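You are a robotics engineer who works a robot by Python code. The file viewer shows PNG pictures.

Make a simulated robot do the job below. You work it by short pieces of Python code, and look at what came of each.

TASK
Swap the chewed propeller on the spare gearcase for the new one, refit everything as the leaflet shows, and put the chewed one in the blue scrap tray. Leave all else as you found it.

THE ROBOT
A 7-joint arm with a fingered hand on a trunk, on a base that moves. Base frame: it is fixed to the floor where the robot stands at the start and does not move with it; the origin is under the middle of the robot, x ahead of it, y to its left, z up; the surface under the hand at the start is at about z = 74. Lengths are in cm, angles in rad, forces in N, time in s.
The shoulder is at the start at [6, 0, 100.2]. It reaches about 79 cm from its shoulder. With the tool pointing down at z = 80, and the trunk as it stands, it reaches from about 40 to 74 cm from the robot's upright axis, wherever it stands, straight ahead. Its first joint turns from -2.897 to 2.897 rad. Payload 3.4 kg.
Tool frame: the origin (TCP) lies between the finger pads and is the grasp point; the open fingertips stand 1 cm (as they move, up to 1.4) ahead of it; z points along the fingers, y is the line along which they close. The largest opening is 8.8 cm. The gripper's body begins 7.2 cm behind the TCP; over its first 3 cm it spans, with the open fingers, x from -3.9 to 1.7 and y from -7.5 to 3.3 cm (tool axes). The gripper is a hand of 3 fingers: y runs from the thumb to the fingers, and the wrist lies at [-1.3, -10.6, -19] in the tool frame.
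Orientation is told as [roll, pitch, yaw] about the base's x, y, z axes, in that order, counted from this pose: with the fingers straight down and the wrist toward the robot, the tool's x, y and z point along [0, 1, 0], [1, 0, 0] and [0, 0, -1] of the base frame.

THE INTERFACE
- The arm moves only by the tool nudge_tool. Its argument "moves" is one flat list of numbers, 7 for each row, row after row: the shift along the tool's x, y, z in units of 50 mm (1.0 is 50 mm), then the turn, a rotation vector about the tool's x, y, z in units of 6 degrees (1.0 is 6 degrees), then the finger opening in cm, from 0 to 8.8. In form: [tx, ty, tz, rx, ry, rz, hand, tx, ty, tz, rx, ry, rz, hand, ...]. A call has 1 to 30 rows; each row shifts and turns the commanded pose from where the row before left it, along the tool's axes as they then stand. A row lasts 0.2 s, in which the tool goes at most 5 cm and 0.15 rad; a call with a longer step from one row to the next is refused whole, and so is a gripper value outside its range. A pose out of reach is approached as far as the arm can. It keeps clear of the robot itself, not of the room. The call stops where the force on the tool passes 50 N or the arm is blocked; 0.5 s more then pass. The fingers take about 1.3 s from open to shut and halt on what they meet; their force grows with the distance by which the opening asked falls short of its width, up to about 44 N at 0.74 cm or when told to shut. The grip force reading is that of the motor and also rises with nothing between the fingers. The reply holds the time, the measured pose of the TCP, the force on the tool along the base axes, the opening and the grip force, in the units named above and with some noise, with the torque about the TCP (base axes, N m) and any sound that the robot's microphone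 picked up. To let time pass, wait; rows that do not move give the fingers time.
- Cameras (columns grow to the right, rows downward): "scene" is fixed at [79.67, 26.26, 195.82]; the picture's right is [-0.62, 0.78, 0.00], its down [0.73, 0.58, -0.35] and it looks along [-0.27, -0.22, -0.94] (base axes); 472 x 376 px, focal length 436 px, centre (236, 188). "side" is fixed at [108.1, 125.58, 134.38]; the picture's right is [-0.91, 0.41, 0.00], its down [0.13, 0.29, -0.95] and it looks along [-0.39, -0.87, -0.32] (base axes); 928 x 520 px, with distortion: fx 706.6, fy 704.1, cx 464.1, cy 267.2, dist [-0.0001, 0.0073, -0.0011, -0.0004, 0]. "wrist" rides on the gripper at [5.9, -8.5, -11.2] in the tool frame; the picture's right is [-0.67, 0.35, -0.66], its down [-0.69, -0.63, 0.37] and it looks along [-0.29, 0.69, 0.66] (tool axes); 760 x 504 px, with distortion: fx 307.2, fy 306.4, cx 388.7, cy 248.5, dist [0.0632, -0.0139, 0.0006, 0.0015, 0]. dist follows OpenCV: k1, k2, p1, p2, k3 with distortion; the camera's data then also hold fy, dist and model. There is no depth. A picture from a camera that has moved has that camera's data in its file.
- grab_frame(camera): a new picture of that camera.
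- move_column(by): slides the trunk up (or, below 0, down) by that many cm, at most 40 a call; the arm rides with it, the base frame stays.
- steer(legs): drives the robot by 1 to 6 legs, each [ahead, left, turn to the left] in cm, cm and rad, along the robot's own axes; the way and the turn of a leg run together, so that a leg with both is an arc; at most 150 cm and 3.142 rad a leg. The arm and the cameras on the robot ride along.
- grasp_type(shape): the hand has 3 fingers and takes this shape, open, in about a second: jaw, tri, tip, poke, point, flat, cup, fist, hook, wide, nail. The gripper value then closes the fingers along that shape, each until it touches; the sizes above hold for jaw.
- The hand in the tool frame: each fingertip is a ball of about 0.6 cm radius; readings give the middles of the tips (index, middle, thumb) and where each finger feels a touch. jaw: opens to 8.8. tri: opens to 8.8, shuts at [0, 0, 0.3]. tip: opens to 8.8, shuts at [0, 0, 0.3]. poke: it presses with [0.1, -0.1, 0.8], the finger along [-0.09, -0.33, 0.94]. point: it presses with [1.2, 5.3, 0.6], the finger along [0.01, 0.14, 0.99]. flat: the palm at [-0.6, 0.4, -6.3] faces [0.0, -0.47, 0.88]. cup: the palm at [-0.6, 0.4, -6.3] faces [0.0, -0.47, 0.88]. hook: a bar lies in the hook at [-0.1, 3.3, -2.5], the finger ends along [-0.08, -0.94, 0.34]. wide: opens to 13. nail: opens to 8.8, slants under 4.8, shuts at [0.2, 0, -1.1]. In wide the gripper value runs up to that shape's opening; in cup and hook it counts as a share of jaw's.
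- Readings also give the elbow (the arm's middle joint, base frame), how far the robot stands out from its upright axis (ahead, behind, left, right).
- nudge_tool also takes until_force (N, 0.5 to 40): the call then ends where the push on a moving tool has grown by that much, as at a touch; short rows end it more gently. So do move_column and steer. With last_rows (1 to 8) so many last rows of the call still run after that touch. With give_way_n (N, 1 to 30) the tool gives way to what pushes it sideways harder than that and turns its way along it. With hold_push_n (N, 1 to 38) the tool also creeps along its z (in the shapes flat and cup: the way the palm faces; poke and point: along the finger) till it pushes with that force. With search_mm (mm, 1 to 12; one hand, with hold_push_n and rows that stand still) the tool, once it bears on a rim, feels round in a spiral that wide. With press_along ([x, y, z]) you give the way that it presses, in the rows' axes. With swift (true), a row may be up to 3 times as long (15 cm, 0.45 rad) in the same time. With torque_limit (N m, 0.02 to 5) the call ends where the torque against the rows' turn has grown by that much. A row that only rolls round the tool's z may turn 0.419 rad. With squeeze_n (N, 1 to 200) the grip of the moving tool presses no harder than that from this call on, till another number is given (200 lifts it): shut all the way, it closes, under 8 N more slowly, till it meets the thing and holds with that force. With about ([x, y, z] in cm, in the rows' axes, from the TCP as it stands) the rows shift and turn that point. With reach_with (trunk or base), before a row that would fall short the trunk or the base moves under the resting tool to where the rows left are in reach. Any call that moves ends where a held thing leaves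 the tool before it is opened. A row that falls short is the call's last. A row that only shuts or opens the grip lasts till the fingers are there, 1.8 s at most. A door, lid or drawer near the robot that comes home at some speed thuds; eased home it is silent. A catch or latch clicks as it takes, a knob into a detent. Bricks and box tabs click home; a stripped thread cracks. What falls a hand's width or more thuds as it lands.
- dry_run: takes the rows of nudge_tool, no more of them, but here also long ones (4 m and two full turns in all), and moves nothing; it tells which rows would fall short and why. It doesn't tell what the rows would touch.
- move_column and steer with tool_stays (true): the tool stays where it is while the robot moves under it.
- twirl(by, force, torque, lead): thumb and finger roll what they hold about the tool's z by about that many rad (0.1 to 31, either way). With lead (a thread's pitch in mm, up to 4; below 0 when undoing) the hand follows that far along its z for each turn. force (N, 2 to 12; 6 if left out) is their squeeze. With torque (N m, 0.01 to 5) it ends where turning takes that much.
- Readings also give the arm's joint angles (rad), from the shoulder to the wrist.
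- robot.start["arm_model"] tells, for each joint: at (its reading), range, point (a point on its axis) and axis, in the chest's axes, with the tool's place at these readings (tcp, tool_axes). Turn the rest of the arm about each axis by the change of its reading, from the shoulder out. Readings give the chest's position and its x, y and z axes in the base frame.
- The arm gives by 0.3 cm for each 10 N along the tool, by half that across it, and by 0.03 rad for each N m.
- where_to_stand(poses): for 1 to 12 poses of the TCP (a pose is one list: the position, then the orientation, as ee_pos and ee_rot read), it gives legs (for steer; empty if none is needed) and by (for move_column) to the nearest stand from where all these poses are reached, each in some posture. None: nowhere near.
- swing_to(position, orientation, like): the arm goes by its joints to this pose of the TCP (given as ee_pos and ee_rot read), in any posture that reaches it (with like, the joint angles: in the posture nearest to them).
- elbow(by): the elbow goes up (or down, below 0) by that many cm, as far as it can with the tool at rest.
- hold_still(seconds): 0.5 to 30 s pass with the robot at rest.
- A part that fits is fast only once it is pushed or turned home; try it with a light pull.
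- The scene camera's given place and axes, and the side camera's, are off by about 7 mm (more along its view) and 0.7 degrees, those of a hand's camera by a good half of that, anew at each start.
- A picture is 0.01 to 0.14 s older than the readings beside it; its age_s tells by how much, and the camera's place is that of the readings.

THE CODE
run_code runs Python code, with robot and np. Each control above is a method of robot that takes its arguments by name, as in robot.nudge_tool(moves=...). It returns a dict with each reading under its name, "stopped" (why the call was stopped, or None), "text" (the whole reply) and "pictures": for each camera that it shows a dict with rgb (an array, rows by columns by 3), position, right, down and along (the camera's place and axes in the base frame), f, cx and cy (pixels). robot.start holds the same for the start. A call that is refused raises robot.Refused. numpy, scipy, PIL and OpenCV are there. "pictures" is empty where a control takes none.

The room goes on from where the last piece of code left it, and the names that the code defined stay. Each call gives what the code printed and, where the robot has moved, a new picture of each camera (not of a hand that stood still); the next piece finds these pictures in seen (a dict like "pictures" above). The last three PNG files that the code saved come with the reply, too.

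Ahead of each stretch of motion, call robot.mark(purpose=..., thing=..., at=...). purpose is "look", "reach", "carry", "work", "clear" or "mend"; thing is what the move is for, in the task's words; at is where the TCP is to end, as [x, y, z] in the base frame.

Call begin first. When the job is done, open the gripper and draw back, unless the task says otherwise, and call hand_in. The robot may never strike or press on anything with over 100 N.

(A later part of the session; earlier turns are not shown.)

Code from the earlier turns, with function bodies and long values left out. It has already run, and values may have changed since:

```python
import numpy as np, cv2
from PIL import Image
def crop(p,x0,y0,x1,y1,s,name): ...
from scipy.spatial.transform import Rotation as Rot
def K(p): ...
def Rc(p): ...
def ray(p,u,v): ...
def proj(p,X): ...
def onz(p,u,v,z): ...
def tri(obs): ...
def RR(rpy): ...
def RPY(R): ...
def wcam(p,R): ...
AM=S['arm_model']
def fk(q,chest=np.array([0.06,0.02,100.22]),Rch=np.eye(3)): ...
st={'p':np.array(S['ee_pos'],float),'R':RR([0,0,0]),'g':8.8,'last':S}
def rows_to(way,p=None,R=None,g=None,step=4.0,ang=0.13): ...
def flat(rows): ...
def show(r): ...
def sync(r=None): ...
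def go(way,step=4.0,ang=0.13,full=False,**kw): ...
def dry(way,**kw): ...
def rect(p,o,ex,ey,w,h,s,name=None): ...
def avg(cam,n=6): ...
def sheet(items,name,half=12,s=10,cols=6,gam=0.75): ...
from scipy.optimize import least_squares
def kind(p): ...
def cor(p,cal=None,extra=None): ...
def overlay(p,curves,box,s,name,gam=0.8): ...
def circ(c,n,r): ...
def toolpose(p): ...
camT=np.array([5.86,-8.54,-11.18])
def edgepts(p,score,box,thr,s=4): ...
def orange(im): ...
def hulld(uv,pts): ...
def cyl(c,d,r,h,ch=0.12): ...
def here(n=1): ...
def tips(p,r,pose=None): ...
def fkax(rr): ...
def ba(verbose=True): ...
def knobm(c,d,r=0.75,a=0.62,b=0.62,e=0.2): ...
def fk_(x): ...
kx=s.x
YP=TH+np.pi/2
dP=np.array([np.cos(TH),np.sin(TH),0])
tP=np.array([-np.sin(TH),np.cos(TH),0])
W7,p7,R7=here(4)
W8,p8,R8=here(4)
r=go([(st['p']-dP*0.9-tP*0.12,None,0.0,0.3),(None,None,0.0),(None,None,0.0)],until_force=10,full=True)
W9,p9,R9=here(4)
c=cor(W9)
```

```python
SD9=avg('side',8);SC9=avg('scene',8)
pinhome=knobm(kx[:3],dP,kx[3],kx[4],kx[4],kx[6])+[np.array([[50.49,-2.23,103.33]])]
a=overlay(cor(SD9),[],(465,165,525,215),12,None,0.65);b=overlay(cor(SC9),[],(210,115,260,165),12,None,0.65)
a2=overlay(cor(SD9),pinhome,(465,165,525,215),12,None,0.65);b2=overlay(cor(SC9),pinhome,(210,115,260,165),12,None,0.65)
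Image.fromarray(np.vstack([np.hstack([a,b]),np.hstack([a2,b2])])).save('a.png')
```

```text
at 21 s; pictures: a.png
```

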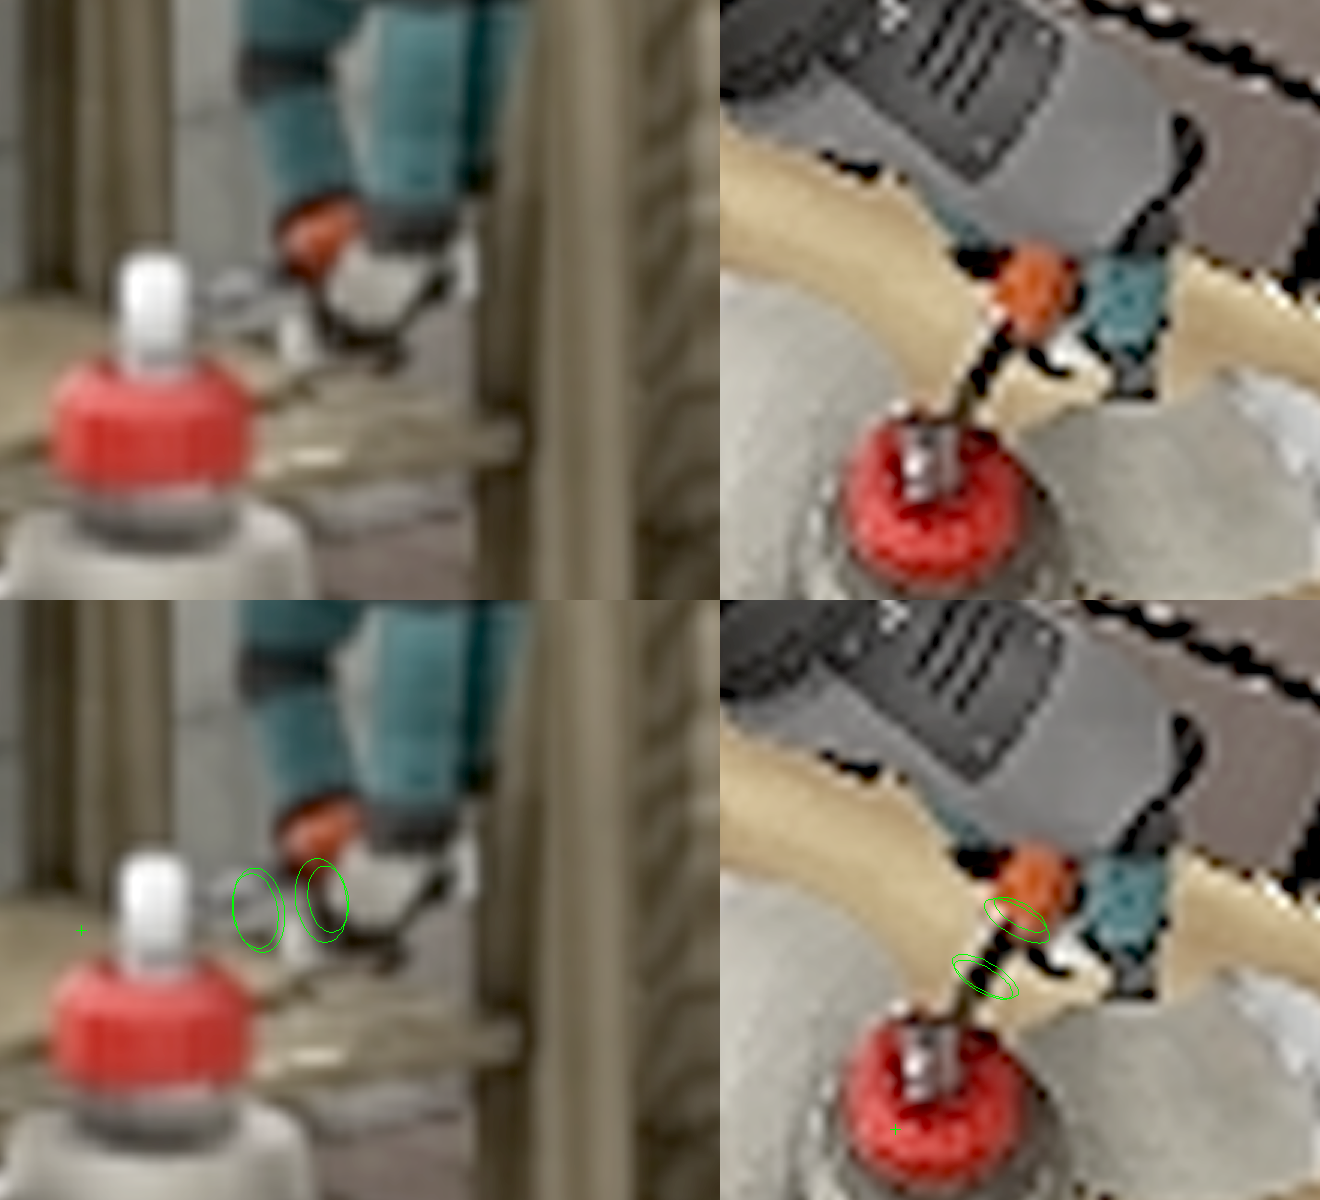

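```python
print(tri([(cor(SC9),236.25,139.2),(cor(SD9),492.5,185)]))
st['p']=p9.copy();st['R']=R9.copy()
robot.mark(purpose='mend',thing='cross pin',at=list(p9+dP*0.55+[0,0,-0.9]))
r=go([(p9+dP*0.1+[0,0,-0.7],None,0.0,0.25),(p9+dP*0.55+[0,0,-0.9],None,0.0,0.2)],until_force=5,full=True)
W10,p10,R10=here(4);r10=r;print(p10,RPY(R10),st['p'])
def fixedviews(cur=[],name='a.png',bs=(465,165,525,215),bc=(210,115,260,165),s=12):
    global SDn,SCn
    SDn=avg('side',8);SCn=avg('scene',8)
    a=overlay(cor(SDn),cur,bs,s,None,0.65);b=overlay(cor(SCn),cur,bc,s,None,0.65)
    Image.fromarray(np.hstack([a,b])).save(name)
fixedviews(pinhome[-1:])
overlay(cor(W10),pinhome[-1:],(330,260,490,420),6,'b.png');
```

```text
(array([ 45.29,  -3.11, 104.29]), [0.12, 0.12])
clock: 22.8
ee_pos: [44.62, -3.44, 102.17]
ee_rot: [-0.002, 0.003, 1.782]
force: [-2.3, 0.9, -1.2]
moment: [-0.01, -0.05, 0.0]
grip_width: 0.0
grasp_force: 36.4
shape: jaw
fingertips: [[0.49, -0.26, 0.12], [-0.95, -0.28, 0.11], [-0.12, 0.05, -0.11]]
touch: [[0.17, 0.36, -1.31], [-0.97, 0.92, -1.29], [-0.08, -0.28, -1.65]]
joint angles: [0.248, 0.384, -0.087, 1.353, 0.583, 1.745, -2.114]
elbow: [18.4, -3.35, 123.02]
joints allow a turn about the tool's z of: [4.189, -0.524]
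trunk travel left (down, up): [-47.5, 11.5]
robot x, y, heading: [-0.07, 0.12, -0.002]
stands out: [52.9, 24.5, 24.0, 23.7]
chest position: [0.01, 0.08, 100.05]
chest axes: [[1.0, 0.0, 0.0005], [0.0, 1.0, -0.0003], [-0.0005, 0.0003, 1.0]]
stopped in row 5: the force on the tool changed by as much as was asked; the commanded pose now lies on the row's line, as far along as the tool got
[ 44.505  -3.532 102.32 ] [-0.001  0.001  1.78 ] [ 44.62  -3.44 102.17]
at 23 s; pictures: scene, wrist, side, a.png, b.png
```

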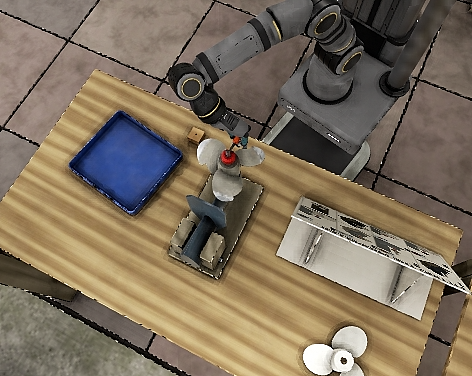

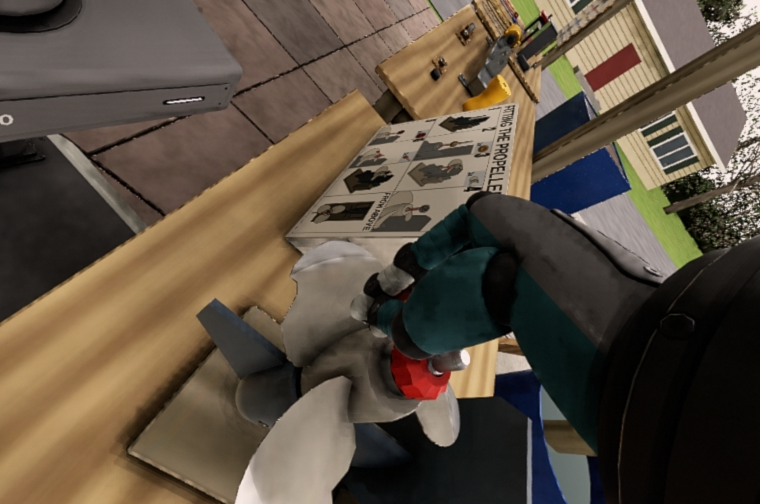

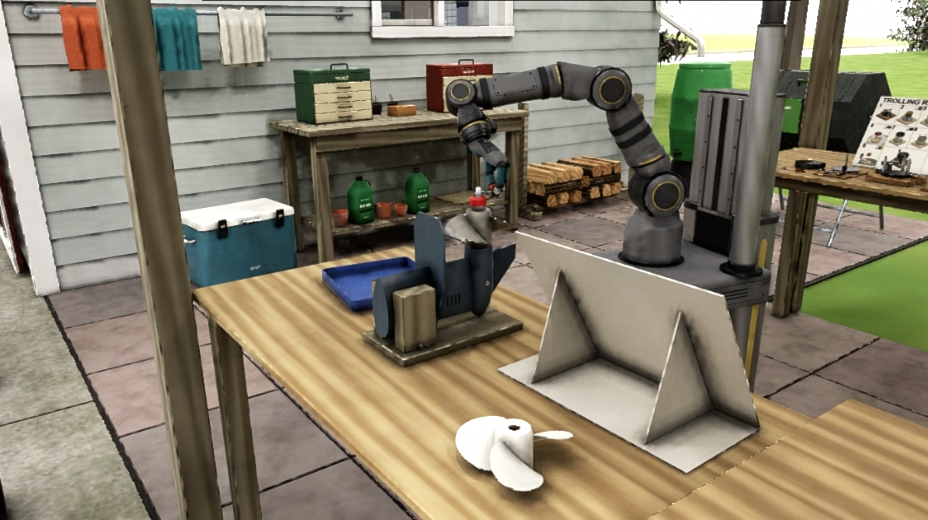

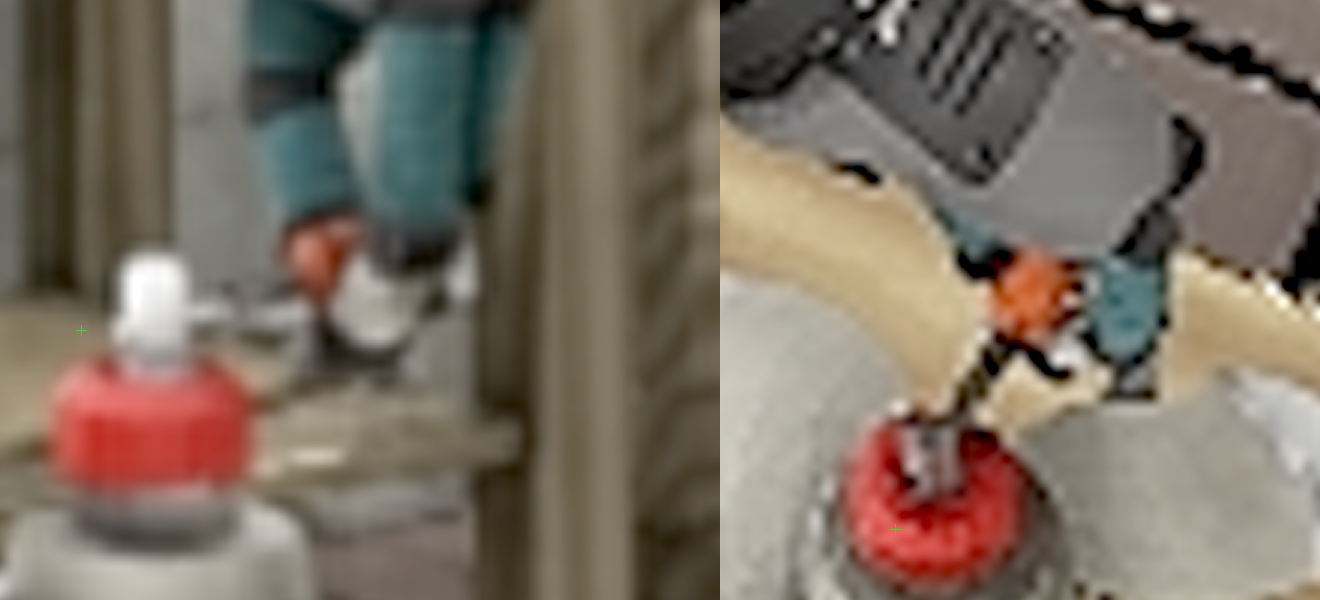

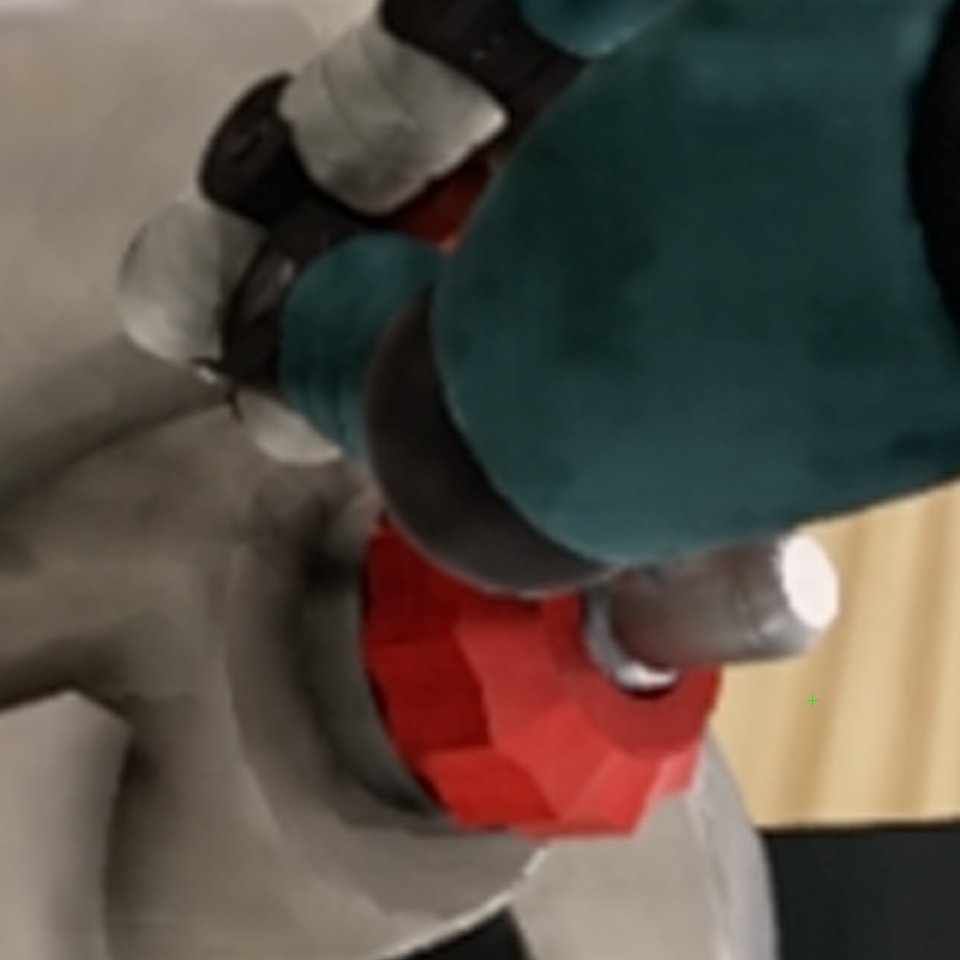

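```python
st['p']=p10.copy();st['R']=R10.copy()
r=go([(p10+[0,0,-0.1],None,0.4),(None,None,0.8),(None,None,1.2),(None,None,1.6),(None,None,2.1),(p10+dP*0.3+[0,0,0.6],None,3.0)],full=True)
W11,p11,R11=here(4);r11=r;print(p11,RPY(R11),st['p'])
fixedviews(pinhome[-1:])
overlay(cor(W11),pinhome,(330,260,490,420),6,'b.png');
```

```text
clock: 25.3
ee_pos: [44.87, -3.26, 102.85]
ee_rot: [0.0, 0.003, 1.78]
force: [0.0, 0.2, 0.8]
moment: [0.04, 0.0, 0.01]
grip_width: 3.06
grasp_force: 0.1
shape: jaw
fingertips: [[0.5, 2.1, 0.34], [-0.9, 2.16, 0.28], [-0.16, -2.16, 0.22]]
joint angles: [0.244, 0.396, -0.084, 1.318, 0.586, 1.763, -2.091]
elbow: [18.73, -3.6, 122.76]
joints allow a turn about the tool's z of: [4.189, -0.524]
trunk travel left (down, up): [-47.5, 11.5]
robot x, y, heading: [-0.07, 0.12, -0.002]
stands out: [53.3, 24.5, 24.0, 23.7]
chest position: [0.03, 0.08, 100.05]
chest axes: [[1.0, 0.0, 0.0002], [0.0, 1.0, -0.0003], [-0.0002, 0.0003, 1.0]]
[ 44.955  -3.303 102.893] [0.002 0.001 1.779] [ 44.798  -3.47  102.92 ]
at 25 s; pictures: scene, wrist, side, a.png, b.png
```

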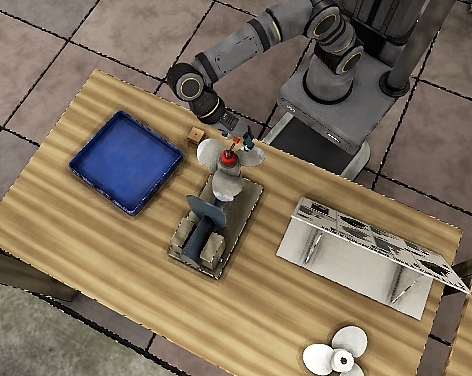

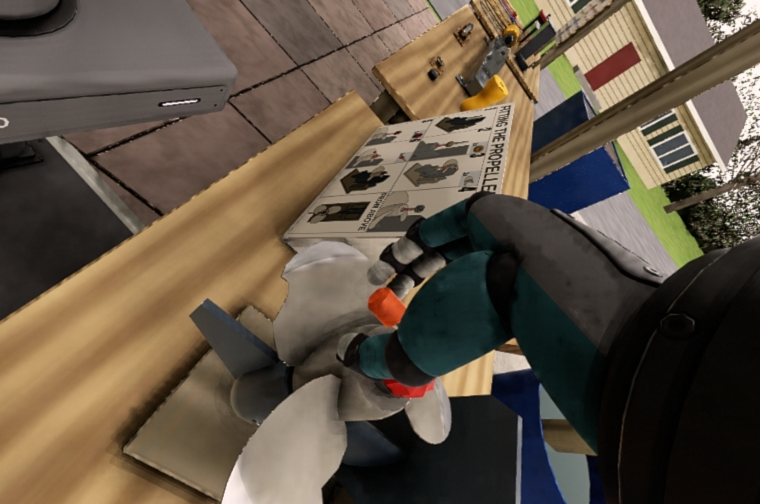

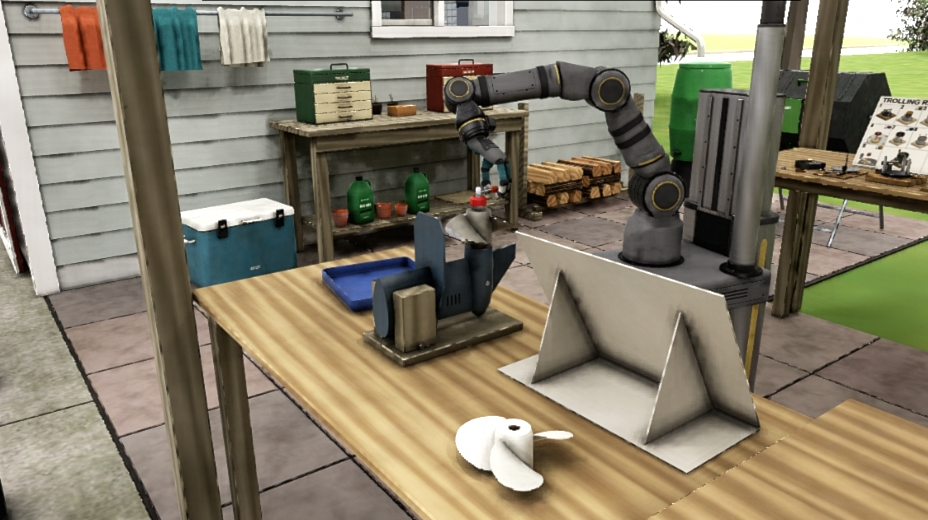

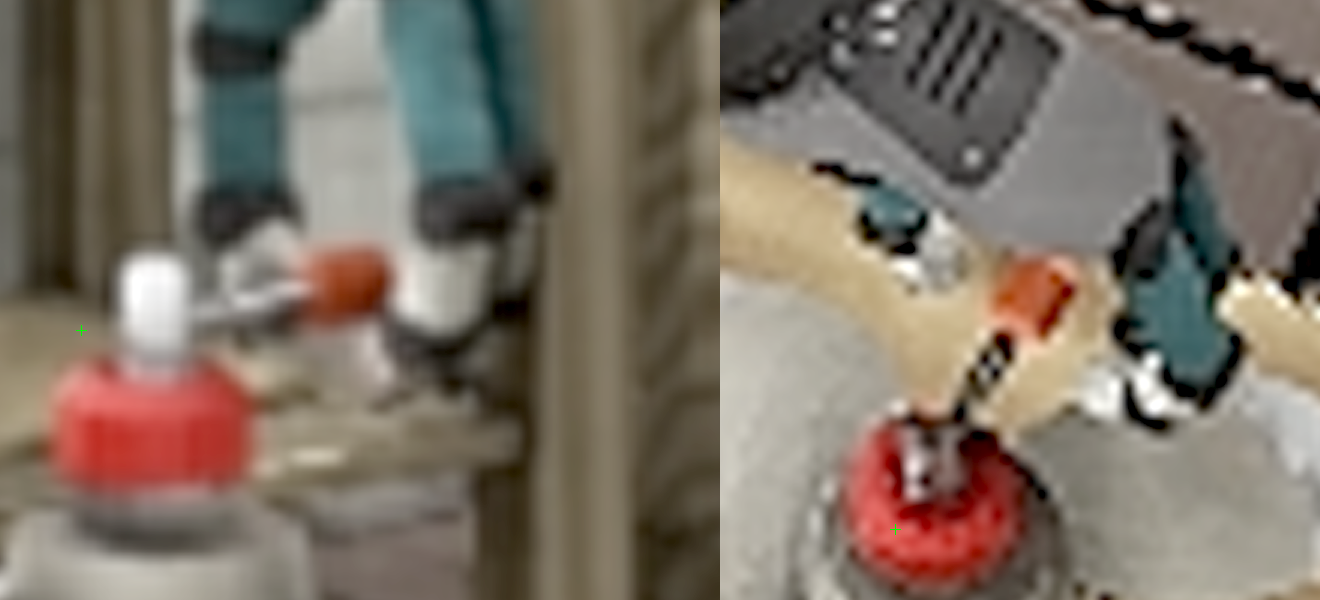

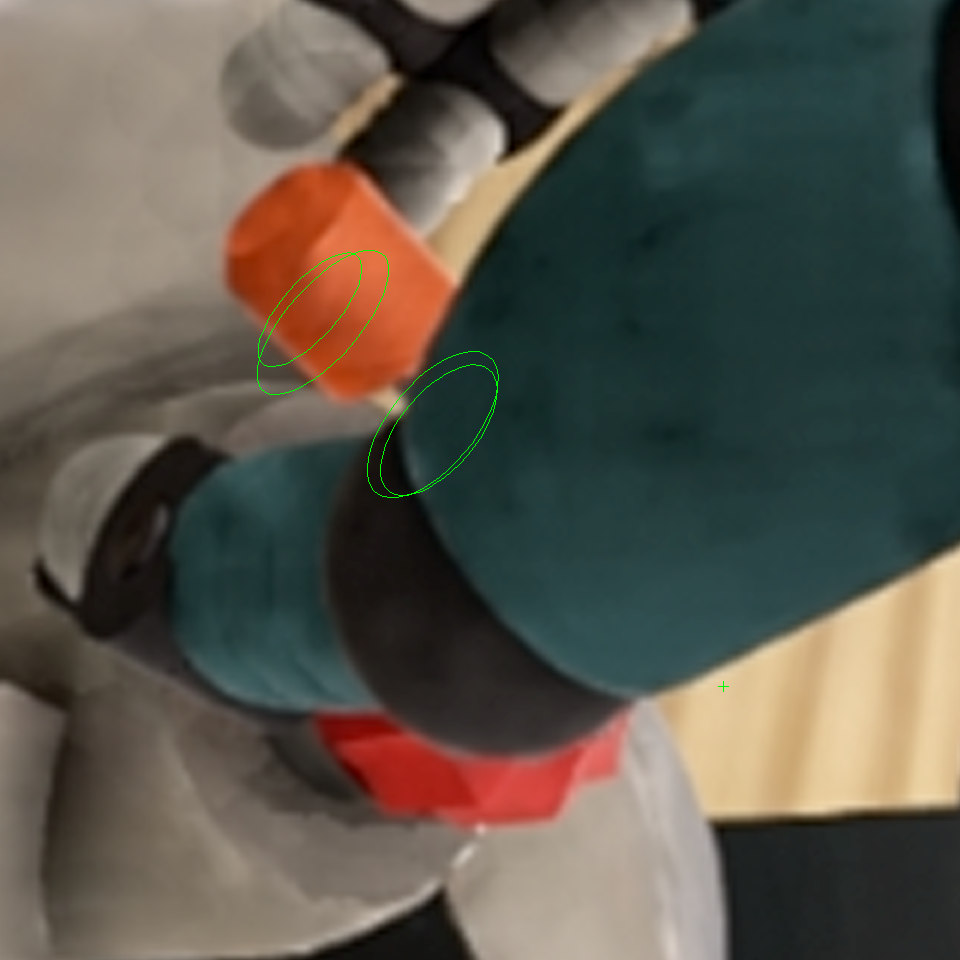

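```python
k2,e=tri([(cor(W11),386.7,306.7),(cor(SCn),236.25,139.8),(cor(SDn),493.75,188.75)]);print(k2,e)
o,d=ray(cor(W11),386.7,306.7);k2=o+d*((k2-o)@d);print(k2,(k2-kx[:3])@dP,(k2-kx[:3])@tP)
tgt=k2-RR([0,0,YP])@np.array([-0.02,-0.12,0.36])
st['p']=p11.copy();st['R']=R11.copy()
robot.mark(purpose='mend',thing='cross pin',at=list(tgt))
r=go([(tgt,[0,0,YP],2.6,0.5),(None,None,2.6),(None,None,0.0)],squeeze_n=14,full=True)
W12,p12,R12=here(4);r12=r;print(p12,RPY(R12),st['p'])
c=cor(W12);overlay(c,tips(c,r12,(p12,R12))+knobm(k2,dP,kx[3],kx[4],kx[4],kx[6]),(320,250,440,370),8,'a.png');
```

```text
[ 45.13  -3.18 103.54] [0.13, 0.12, 0.09]
[ 45.254  -3.192 103.576] -0.8947505434661598 0.12739390540141143
clock: 28.0
ee_pos: [45.14, -3.08, 104.01]
ee_rot: [-0.008, -0.002, 1.779]
force: [0.3, -0.4, 2.2]
mean force: [-0.04, -0.2, 0.69]
moment: [0.0, 0.02, 0.02]
grip_width: 0.45
grasp_force: 5.0
shape: jaw
fingertips: [[0.53, 0.37, 0.29], [-0.88, 0.58, 0.31], [0.02, -0.93, 0.2]]
touch: [[0.5, 0.09, 0.61], [-0.68, 0.43, 0.82], [-0.01, -0.65, 0.66]]
joint angles: [0.246, 0.398, -0.08, 1.279, 0.597, 1.789, -2.07]
elbow: [18.89, -3.88, 122.65]
joints allow a turn about the tool's z of: [4.014, -0.349]
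trunk travel left (down, up): [-47.5, 11.5]
robot x, y, heading: [-0.07, 0.12, -0.002]
stands out: [53.3, 24.5, 24.0, 23.7]
chest position: [0.02, 0.08, 100.06]
chest axes: [[1.0, 0.0, 0.0003], [0.0, 1.0, -0.0003], [-0.0003, 0.0003, 1.0]]
[ 45.151  -3.21  104.041] [-0.006 -0.002  1.779] [ 45.21   -3.079 103.936]
at 28 s; pictures: scene, wrist, side, a.png
```

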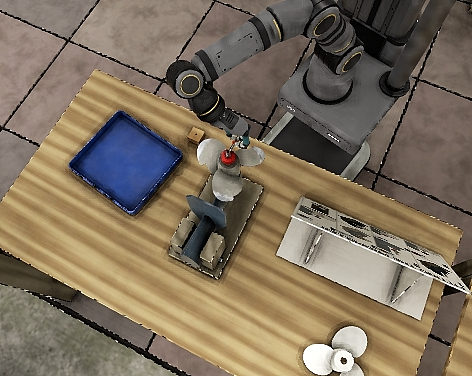

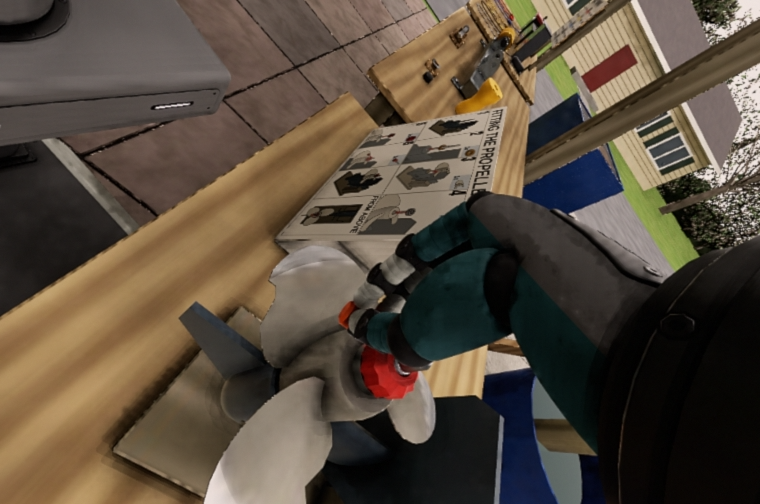

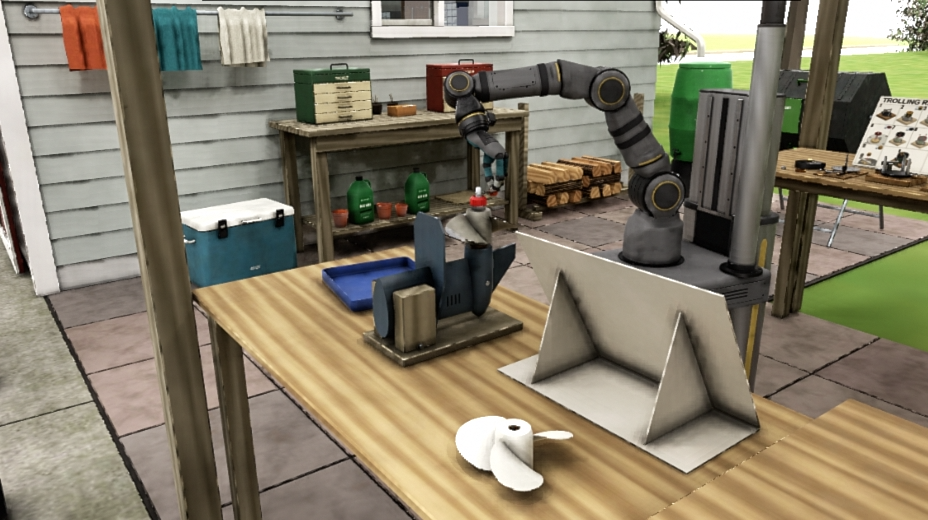

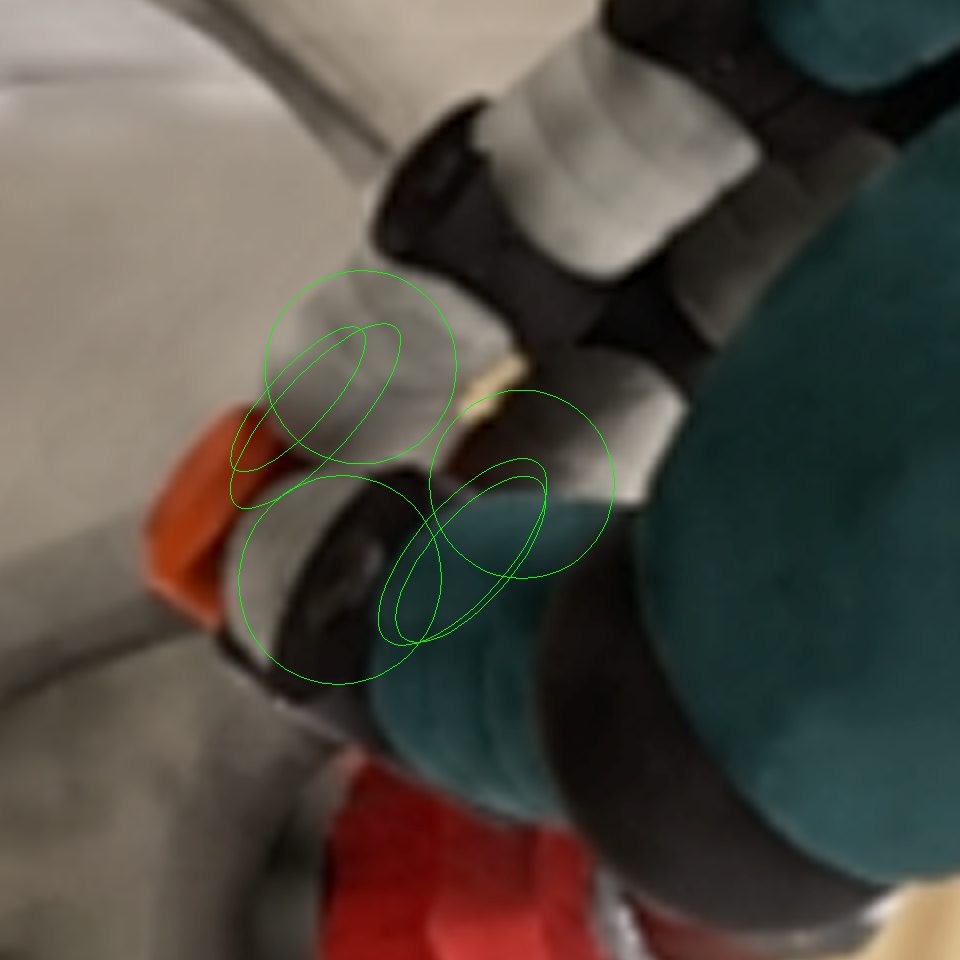

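```python
fixedviews(pinhome[-1:])
LO=np.array(AM['range'])[:,0];HI=np.array(AM['range'])[:,1]
def ik(p,R,q0,chest=np.array([0.02,0.05,100.06]),Rch=np.eye(3),w=0.05):
    def f(q):
        a,b,_=fk(q,chest,Rch);return np.concatenate([(a-p),30*Rot.from_matrix(b.T@R).as_rotvec(),w*(q-q0)])
    s=least_squares(f,np.clip(q0,LO+1e-3,HI-1e-3),bounds=(LO,HI));return s.x,np.linalg.norm(s.fun[:6])
Z=np.array([0,0,1.])
def axial(roll,pitch=0):
    # roll 0: thumb to the right; +90: thumb up ; 180: thumb left; -90: thumb down
    z=dP*np.cos(pitch)-Z*np.sin(pitch);up=np.cross(z,tP);y=tP*np.cos(roll)-up*np.sin(roll);return np.array([np.cross(y,z),y,z]).T
q0=np.array(r12['joint angles'])
for roll in np.radians([-90,-45,0,30,60,90,135,180]):
    R=axial(roll);p=np.array([45.0,-3.3,103.3]);q=q0.copy();mx=0
    for t in np.linspace(0,1,8)[1:]:
        Rt=R12@Rot.from_rotvec(Rot.from_matrix(R12.T@R).as_rotvec()*t).as_matrix();q,e=ik(p,Rt,q);mx=max(mx,e)
    print(round(np.degrees(roll)),q.round(2),round(mx,2),'elbow',fk(q)[2][3].round(0),'wrist',fk(q)[2][5].round(0),'cam',(p+R@camT).round(0))
```

```text
-90 [ 0.42  0.36  0.02  2.56  2.6   2.01 -3.  ] 0.95 elbow [ 17.  -5. 123.] wrist [27. -9. 94.] cam [33.  0. 95.]
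-45 [ 2.02  1.93  1.51  2.41  0.35  0.38 -3.  ] 0.0 elbow [ -1. -23.  91.] wrist [ 28. -15.  97.] cam [34. -7. 93.]
0 [-1.14 -1.47 -1.41  2.33  0.06  0.51 -3.  ] 0.79 elbow [ -2. -25. 104.] wrist [ 29. -18. 106.] cam [ 36. -14.  97.]
30 [-1.11 -1.28 -1.28  2.35 -0.23  0.52 -3.  ] 0.0 elbow [ -2. -24. 109.] wrist [ 28. -16. 110.] cam [ 36. -16. 102.]
60 [-1.01 -1.02 -1.11  2.4  -0.47  0.46 -3.  ] 0.0 elbow [ -3. -20. 115.] wrist [ 27. -11. 113.] cam [ 36. -15. 108.]
90 [-0.73 -0.71 -0.8   2.49 -0.64  0.31 -3.  ] 0.0 elbow [ -4. -12. 122.] wrist [ 26.  -6. 114.] cam [ 35. -11. 112.]
135 [ 0.87 -0.63  0.78  2.57 -1.17 -0.12 -2.45] 1.95 elbow [ -1.  12. 123.] wrist [ 26.   1. 111.] cam [ 34.  -4. 113.]
180 [ 1.32  1.57  1.38  2.57  2.86  1.73 -3.  ] 6.71 elbow [ 16. -24. 100.] wrist [29.  4. 96.] cam [ 32.   3. 109.]
at 28 s; pictures: a.png
```

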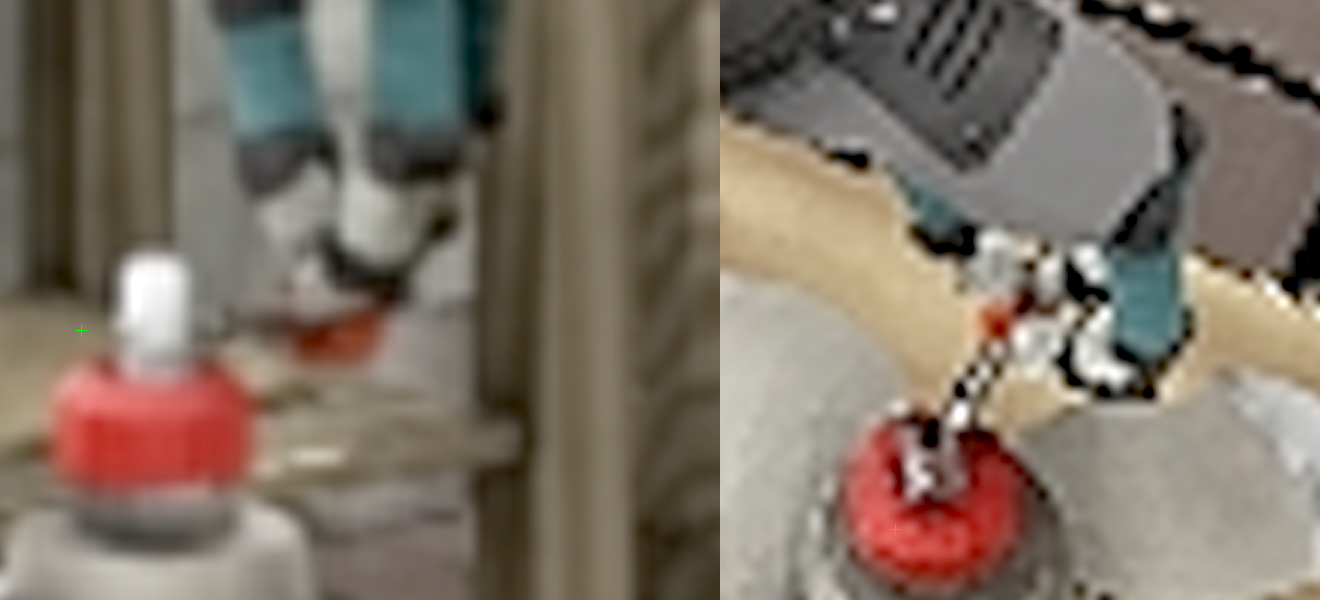

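```python
MID=(LO+HI)/2;HALF=(HI-LO)/2
def ikm(p,R,q0,chest):
    def f(q):
        a,b,_=fk(q,chest);u=(q-MID)/HALF
        return np.concatenate([(a-p),30*Rot.from_matrix(b.T@R).as_rotvec(),0.25*(q-q0),0.25*u**5])
    s=least_squares(f,np.clip(q0,LO+1e-3,HI-1e-3),bounds=(LO,HI),max_nfev=25);return s.x,np.linalg.norm(s.fun[:6])
def track(q,p0,Ra,p1,Rb,c0,c1,n=7):
    mx=0;mg=9;L_=0
    for t in np.linspace(0,1,n+1)[1:]:
        Rt=Ra@Rot.from_rotvec(Rot.from_matrix(Ra.T@Rb).as_rotvec()*t).as_matrix();qn,e=ikm(p0+(p1-p0)*t,Rt,q,c0+(c1-c0)*t);L_+=np.abs(qn-q).max();q=qn;mx=max(mx,e);mg=min(mg,(q-LO).min(),(HI-q).min())
    return q,mx,mg,L_
c0=np.array([0.02,0.05,100.06]);pk=np.array([45.0,-3.3,103.3])
for dx,dz in ((0,-15),(0,-25),(-15,0),(-12,-15)):
  for roll in (-90,0,30,60,135):
    R=axial(np.radians(roll));c1=c0+[dx,0,dz]
    q,mx,mg,L_=track(q0,pk,R12,pk,R,c0,c1)
    print(dx,dz,roll,q.round(2),'err',round(mx,2),'marg',round(mg,2),'L',round(L_,1),'elbow',fk(q,c1)[2][3].round(0))
```

```text
0 -15 -90 [ 0.39 -0.24 -0.    2.55  2.67  1.49 -2.71] err 0.01 marg 0.01 L 2.1 elbow [  3.   1. 111.]
0 -15 0 [-1.08 -1.1  -1.08  2.1   0.49  0.66 -2.93] err 0.03 marg 0.0 L 2.4 elbow [ -2. -21.  98.]
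0 -15 30 [-1.08 -1.01 -0.95  2.01  0.05  0.77 -2.86] err 0.02 marg 0.0 L 2.3 elbow [ -1. -20. 101.]
0 -15 60 [-1.06 -0.93 -0.81  2.   -0.34  0.85 -2.87] err 0.01 marg 0.0 L 2.2 elbow [ -1. -18. 103.]
0 -15 135 [-0.64 -0.7  -0.36  2.25 -1.15  0.75 -2.96] err 0.01 marg 0.04 L 1.7 elbow [ -5.  -9. 107.]
0 -25 -90 [ 0.45 -0.44  0.04  2.36  2.63  1.15 -2.5 ] err 0.01 marg 0.2 L 2.0 elbow [ -1.   4. 100.]
0 -25 0 [-0.77 -0.59 -0.97  1.8   1.02  1.03 -3.  ] err 0.02 marg 0.0 L 2.0 elbow [ -1. -11.  98.]
0 -25 30 [-0.92 -0.64 -0.9   1.65  0.45  1.03 -2.96] err 0.01 marg 0.0 L 2.0 elbow [ -0. -13.  97.]
0 -25 60 [-1.04 -0.69 -0.77  1.59 -0.11  1.08 -2.94] err 0.01 marg 0.0 L 2.0 elbow [  1. -14.  97.]
0 -25 135 [-1.58 -0.94 -0.58  1.9  -1.56  1.5  -3.  ] err 0.86 marg 0.0 L 2.5 elbow [  8. -19.  93.]
-15 0 -90 [ 0.37  0.67  0.15  1.98  2.71  1.73 -3.  ] err 0.01 marg 0.0 L 2.1 elbow [  9.  -6. 118.]
-15 0 0 [ 1.41  1.58  1.71  1.77 -0.22  0.52 -2.87] err 0.02 marg 0.0 L 3.0 elbow [ -1. -25. 100.]
-15 0 30 [ 1.41  1.33  1.69  1.78 -0.5   0.54 -2.85] err 0.02 marg 0.0 L 3.1 elbow [ -2. -24. 107.]
-15 0 60 [ 1.42  1.02  1.64  1.84 -0.75  0.49 -2.84] err 0.02 marg 0.0 L 3.0 elbow [ -2. -21. 114.]
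-15 0 135 [ 0.18  0.12  0.22  2.08 -2.1   0.35 -1.8 ] err 0.02 marg 0.32 L 2.7 elbow [ -2.  -0. 126.]
-12 -15 -90 [ 0.42  0.17  0.18  2.1   2.76  1.41 -2.81] err 0.01 marg 0.11 L 2.2 elbow [  1.  -3. 110.]
-12 -15 0 [ 1.54  1.03  1.78  1.68  0.39  0.63 -2.93] err 0.02 marg 0.0 L 2.8 elbow [ -2. -22.  99.]
-12 -15 30 [ 1.53  0.89  1.82  1.6   0.    0.74 -2.92] err 0.07 marg 0.0 L 2.8 elbow [ -2. -20. 102.]
-12 -15 60 [ 1.53  0.8   1.9   1.59 -0.45  0.81 -2.89] err 0.07 marg 0.0 L 2.9 elbow [ -2. -18. 104.]
-12 -15 135 [-0.79 -0.2  -0.67  1.88 -1.03  0.5  -3.  ] err 0.05 marg 0.0 L 2.2 elbow [ -6.  -3. 111.]
at 28 s; pictures: none, as the robot has not moved
```

```python
for dx,dz in ((0,0),(0,-12),(0,-22)):
  for roll in (-90,-130,-180):
    R=axial(np.radians(roll));c1=c0+[dx,0,dz]
    Rm=RR([0,-0.5,0.2]);pm=np.array([40,-4,108.])
    q,mx,mg,L_=track(q0,pk,R12,pm,Rm,c0,c1,5)
    q,mx2,mg2,L2=track(q,pm,Rm,pk,R,c1,c1,7)
    qb,mx3,mg3,L3=track(q,pk,R,np.array([41.3,-22.6,82]),RR([0,0,-0.4]),c1,c1,8)
    print(dx,dz,roll,q.round(2),'err',round(max(mx,mx2),2),'marg',round(mg2,2),'L',round(L_+L2,1),'elbow',fk(q,c1)[2][3].round(0),'| block',qb.round(2),round(mx3,2),round(mg3,2))
st['p']=p12.copy();st['R']=R12.copy()
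dry([([43,-3.7,107],None,3.0),([40,-4,108],[0,-0.5,0.21]),([41,-4.1,103.3],axial(-np.pi/2)),([46,-3.1,103.3],None)])
dry([([43,-3.7,107],None,3.0),([40,-4,120],[0,-0.5,0.21]),([41,-4.1,123.3],axial(-np.pi/2)),([46,-3.1,123.3],None)])
```

```text
0 0 -90 [ 0.42  0.36  0.02  2.56  2.6   2.01 -3.  ] err 3.95 marg 0.0 L 3.2 elbow [ 17.  -5. 123.] | block [ 0.4   0.3  -0.29  2.22  1.61  0.23 -1.78] 2.94 0.0
0 0 -130 [ 1.07  0.68  0.92  2.57  2.85  1.89 -2.86] err 5.9 marg 0.0 L 3.7 elbow [ 17. -14. 119.] | block [ 1.29  0.36  0.66  2.22  2.01 -0.02 -2.35] 4.91 0.0
0 0 -180 [ 1.41 -1.47  1.42  2.57  2.86  0.35  0.08] err 6.36 marg 0.0 L 4.8 elbow [  5.  26. 103.] | block [ 2.59 -1.03  1.73  2.22  1.93  0.98 -1.52] 5.85 0.0
0 -12 -90 [ 0.45 -0.12  0.05  2.57  2.67  1.62 -2.76] err 1.02 marg 0.0 L 3.2 elbow [  6.   0. 114.] | block [ 0.92 -0.    0.25  2.11  0.4   0.43 -0.58] 2.11 0.0
0 -12 -130 [-0.62 -0.37 -0.9   2.57  2.86  1.21 -2.48] err 5.28 marg 0.0 L 5.5 elbow [  2.  -6. 113.] | block [ 1.69 -0.    1.02  2.12  0.4   0.43 -0.58] 3.97 0.0
0 -12 -180 [ 1.13 -1.1   0.88  2.57  2.57  0.26 -0.25] err 0.65 marg 0.0 L 3.3 elbow [ -1.  21. 102.] | block [ 1.58 -0.    0.91  2.12  0.4   0.43 -0.58] 1.04 0.0
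0 -22 -90 [ 0.43 -0.4   0.03  2.43  2.65  1.25 -2.56] err 0.01 marg 0.13 L 3.4 elbow [ -0.   3. 103.] | block [ 1.11 -0.11  0.41  1.89  0.32  0.75 -0.45] 0.01 0.1
0 -22 -130 [ 1.73 -1.45  0.87  2.49  2.86  0.92 -0.74] err 0.16 marg 0.0 L 4.3 elbow [13. 25. 83.] | block [ 2.23 -0.55  1.21  1.89  1.    1.02 -0.9 ] 0.01 0.07
0 -22 -180 [ 0.55 -0.75  0.43  2.29  1.77 -0.21  0.09] err 0.01 marg 0.28 L 2.8 elbow [-6.  9. 99.] | block [-1.14 -0.95 -1.14  1.89  1.99 -1.14 -2.61] 0.01 0.25
25 would fall short: row 16, 17, 18, 19, 20, 21, 22, 23 (row 16: joint 4 at its end (1 is at the shoulder); short by 0.4 cm and 0.07 rad; another posture of the arm reaches the last pose; with reach_with the robot looks for a place from which the rows are in reach)
fingertips at the last pose, as now bent (base frame): [[46.1, -2.4, 103.5], [46.4, -3.7, 103.7], [46.1, -2.8, 102.2]]
25 would fall short: row 23 (row 23: joint 4 at its end (1 is at the shoulder); short by 0.3 cm and 0.122 rad; another posture of the arm reaches the last pose; with reach_with the robot looks for a place from which the rows are in reach)
fingertips at the last pose, as now bent (base frame): [[46.1, -2.4, 123.6], [46.4, -3.7, 123.8], [46.1, -2.8, 122.3]]
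at 28 s; pictures: scene, wrist, side
```

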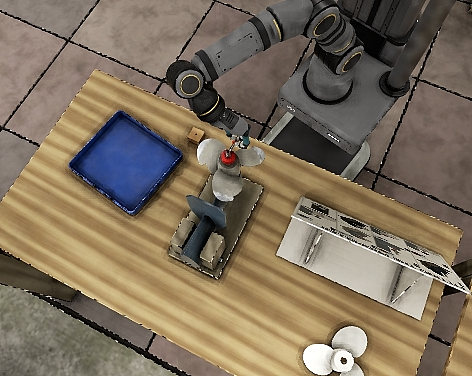

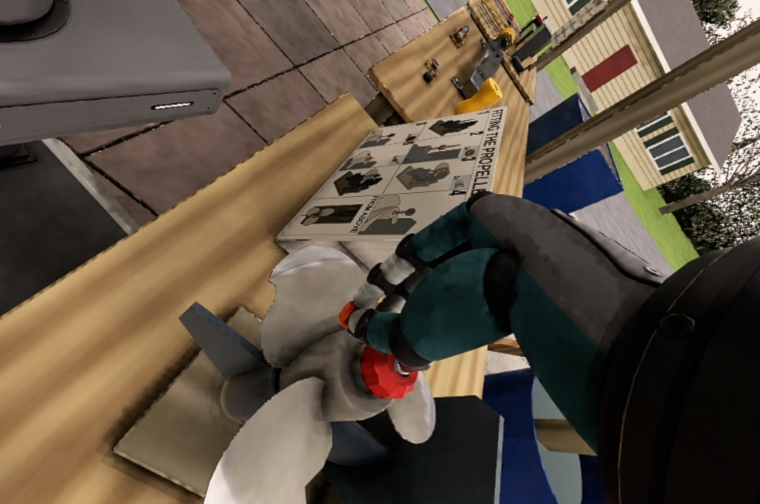

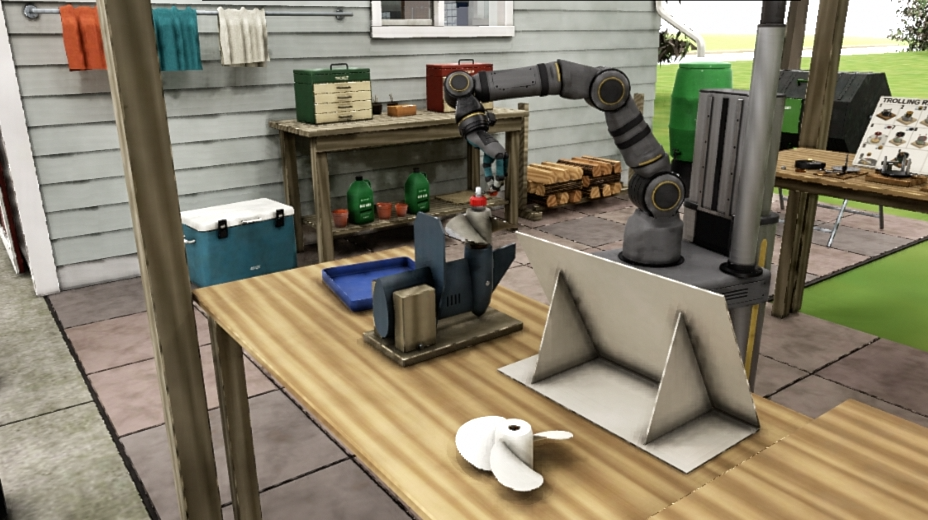

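```python
def dry2(way,off,**kw):
    rows,p,R,g=rows_to([(np.array(w[0])+off if w[0] is not None else None,)+tuple(w[1:]) for w in way],step=12,ang=0.3)
    r=robot.dry_run(moves=flat(rows)); print(off,len(rows),r['text'].split('\n')[0])
for dz in (24,30):
  for roll in (-90,-130,-180):
    R=axial(np.radians(roll));print(roll,end=' ')
    dry2([([44,-3.7,107-dz*0.3],[0,0,1.0],3.0),([43,-4,107],[0,-0.5,0.21]),([42,-3.9,103.3],R),([46,-3.1,103.3],None),([42,-3.9,103.3],None),([41.3,-22.6,86],[0,0,-0.4]),([41.3,-22.6,80],None)],np.array([0,0,dz]))
for dz in (-24,-30):
  for roll in (-90,-130,-180):
    R=axial(np.radians(roll));c1=c0+[0,0,dz]
    Rm=RR([0,-0.5,0.2]);pm=np.array([43,-4,107.])
    q,mx,mg,L_=track(q0,pk,R12,pm,Rm,c0,c1,5)
    q,mx2,mg2,L2=track(q,pm,Rm,pk-dP*3,R,c1,c1,8)
    qb,mx3,mg3,L3=track(q,pk,R,np.array([41.3,-22.6,82]),RR([0,0,-0.4]),c1,c1,8)
    print(dz,roll,q.round(2),'err',round(max(mx,mx2),2),'marg',round(mg2,2),'L',round(L_+L2,1),'elbow',fk(q,c1)[2][3].round(0),'| block',qb.round(2),round(mx3,2),round(mg3,2))
```

```text
-90 [ 0  0 24] 20 every row is in reach
-130 [ 0  0 24] 21 every row is in reach
-180 [ 0  0 24] 23 every row is in reach
-90 [ 0  0 30] 20 would fall short: row 3, 4 (row 3: joint 6 at its end (1 is at the shoulder); short by 2.9 cm and 0.087 rad; another posture of the arm reaches the last pose; with reach_with the robot looks for a place from which the rows are in reach)
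-130 [ 0  0 30] 21 would fall short: row 3, 4 (row 3: joint 6 at its end (1 is at the shoulder); short by 2.9 cm and 0.087 rad; another posture of the arm reaches the last pose; with reach_with the robot looks for a place from which the rows are in reach)
-180 [ 0  0 30] 23 would fall short: row 3, 4 (row 3: joint 6 at its end (1 is at the shoulder); short by 2.9 cm and 0.087 rad; another posture of the arm reaches the last pose; with reach_with the robot looks for a place from which the rows are in reach)
-24 -90 [ 0.37 -0.54 -0.08  2.46  2.55  1.16 -2.49] err 0.01 marg 0.1 L 3.4 elbow [ -4.   4. 100.] | block [ 1.06 -0.12  0.37  1.83  0.3   0.81 -0.42] 0.0 0.15
-24 -130 [ 1.17 -1.    0.61  2.52  2.86  0.76 -1.41] err 0.02 marg 0.0 L 3.7 elbow [-0. 20. 93.] | block [ 1.77 -0.22  0.97  1.83  0.52  0.86 -0.58] 0.01 0.12
-24 -180 [ 1.05 -1.05  0.52  2.29  1.21  0.33  0.84] err 0.01 marg 0.28 L 3.1 elbow [-3. 19. 92.] | block [ 0.91 -0.11  0.22  1.83  0.27  0.81 -0.4 ] 0.01 0.31
-30 -90 [ 0.3  -0.58 -0.12  2.29  2.49  0.97 -2.39] err 0.01 marg 0.27 L 3.7 elbow [-5.  3. 94.] | block [ 1.   -0.1   0.3   1.63  0.24  1.   -0.35] 0.01 0.33
-30 -130 [ 1.08 -0.92  0.49  2.33  2.7   0.61 -1.36] err 0.01 marg 0.17 L 4.0 elbow [-1. 17. 88.] | block [ 1.48 -0.14  0.73  1.63  0.34  1.01 -0.42] 0.0 0.31
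-30 -180 [ 1.13 -0.98  0.47  2.06  1.    0.46  1.05] err 0.0 marg 0.49 L 3.3 elbow [-1. 19. 87.] | block [ 0.88 -0.1   0.2   1.63  0.22  0.99 -0.34] 0.0 0.54
at 28 s; pictures: scene, wrist, side
```

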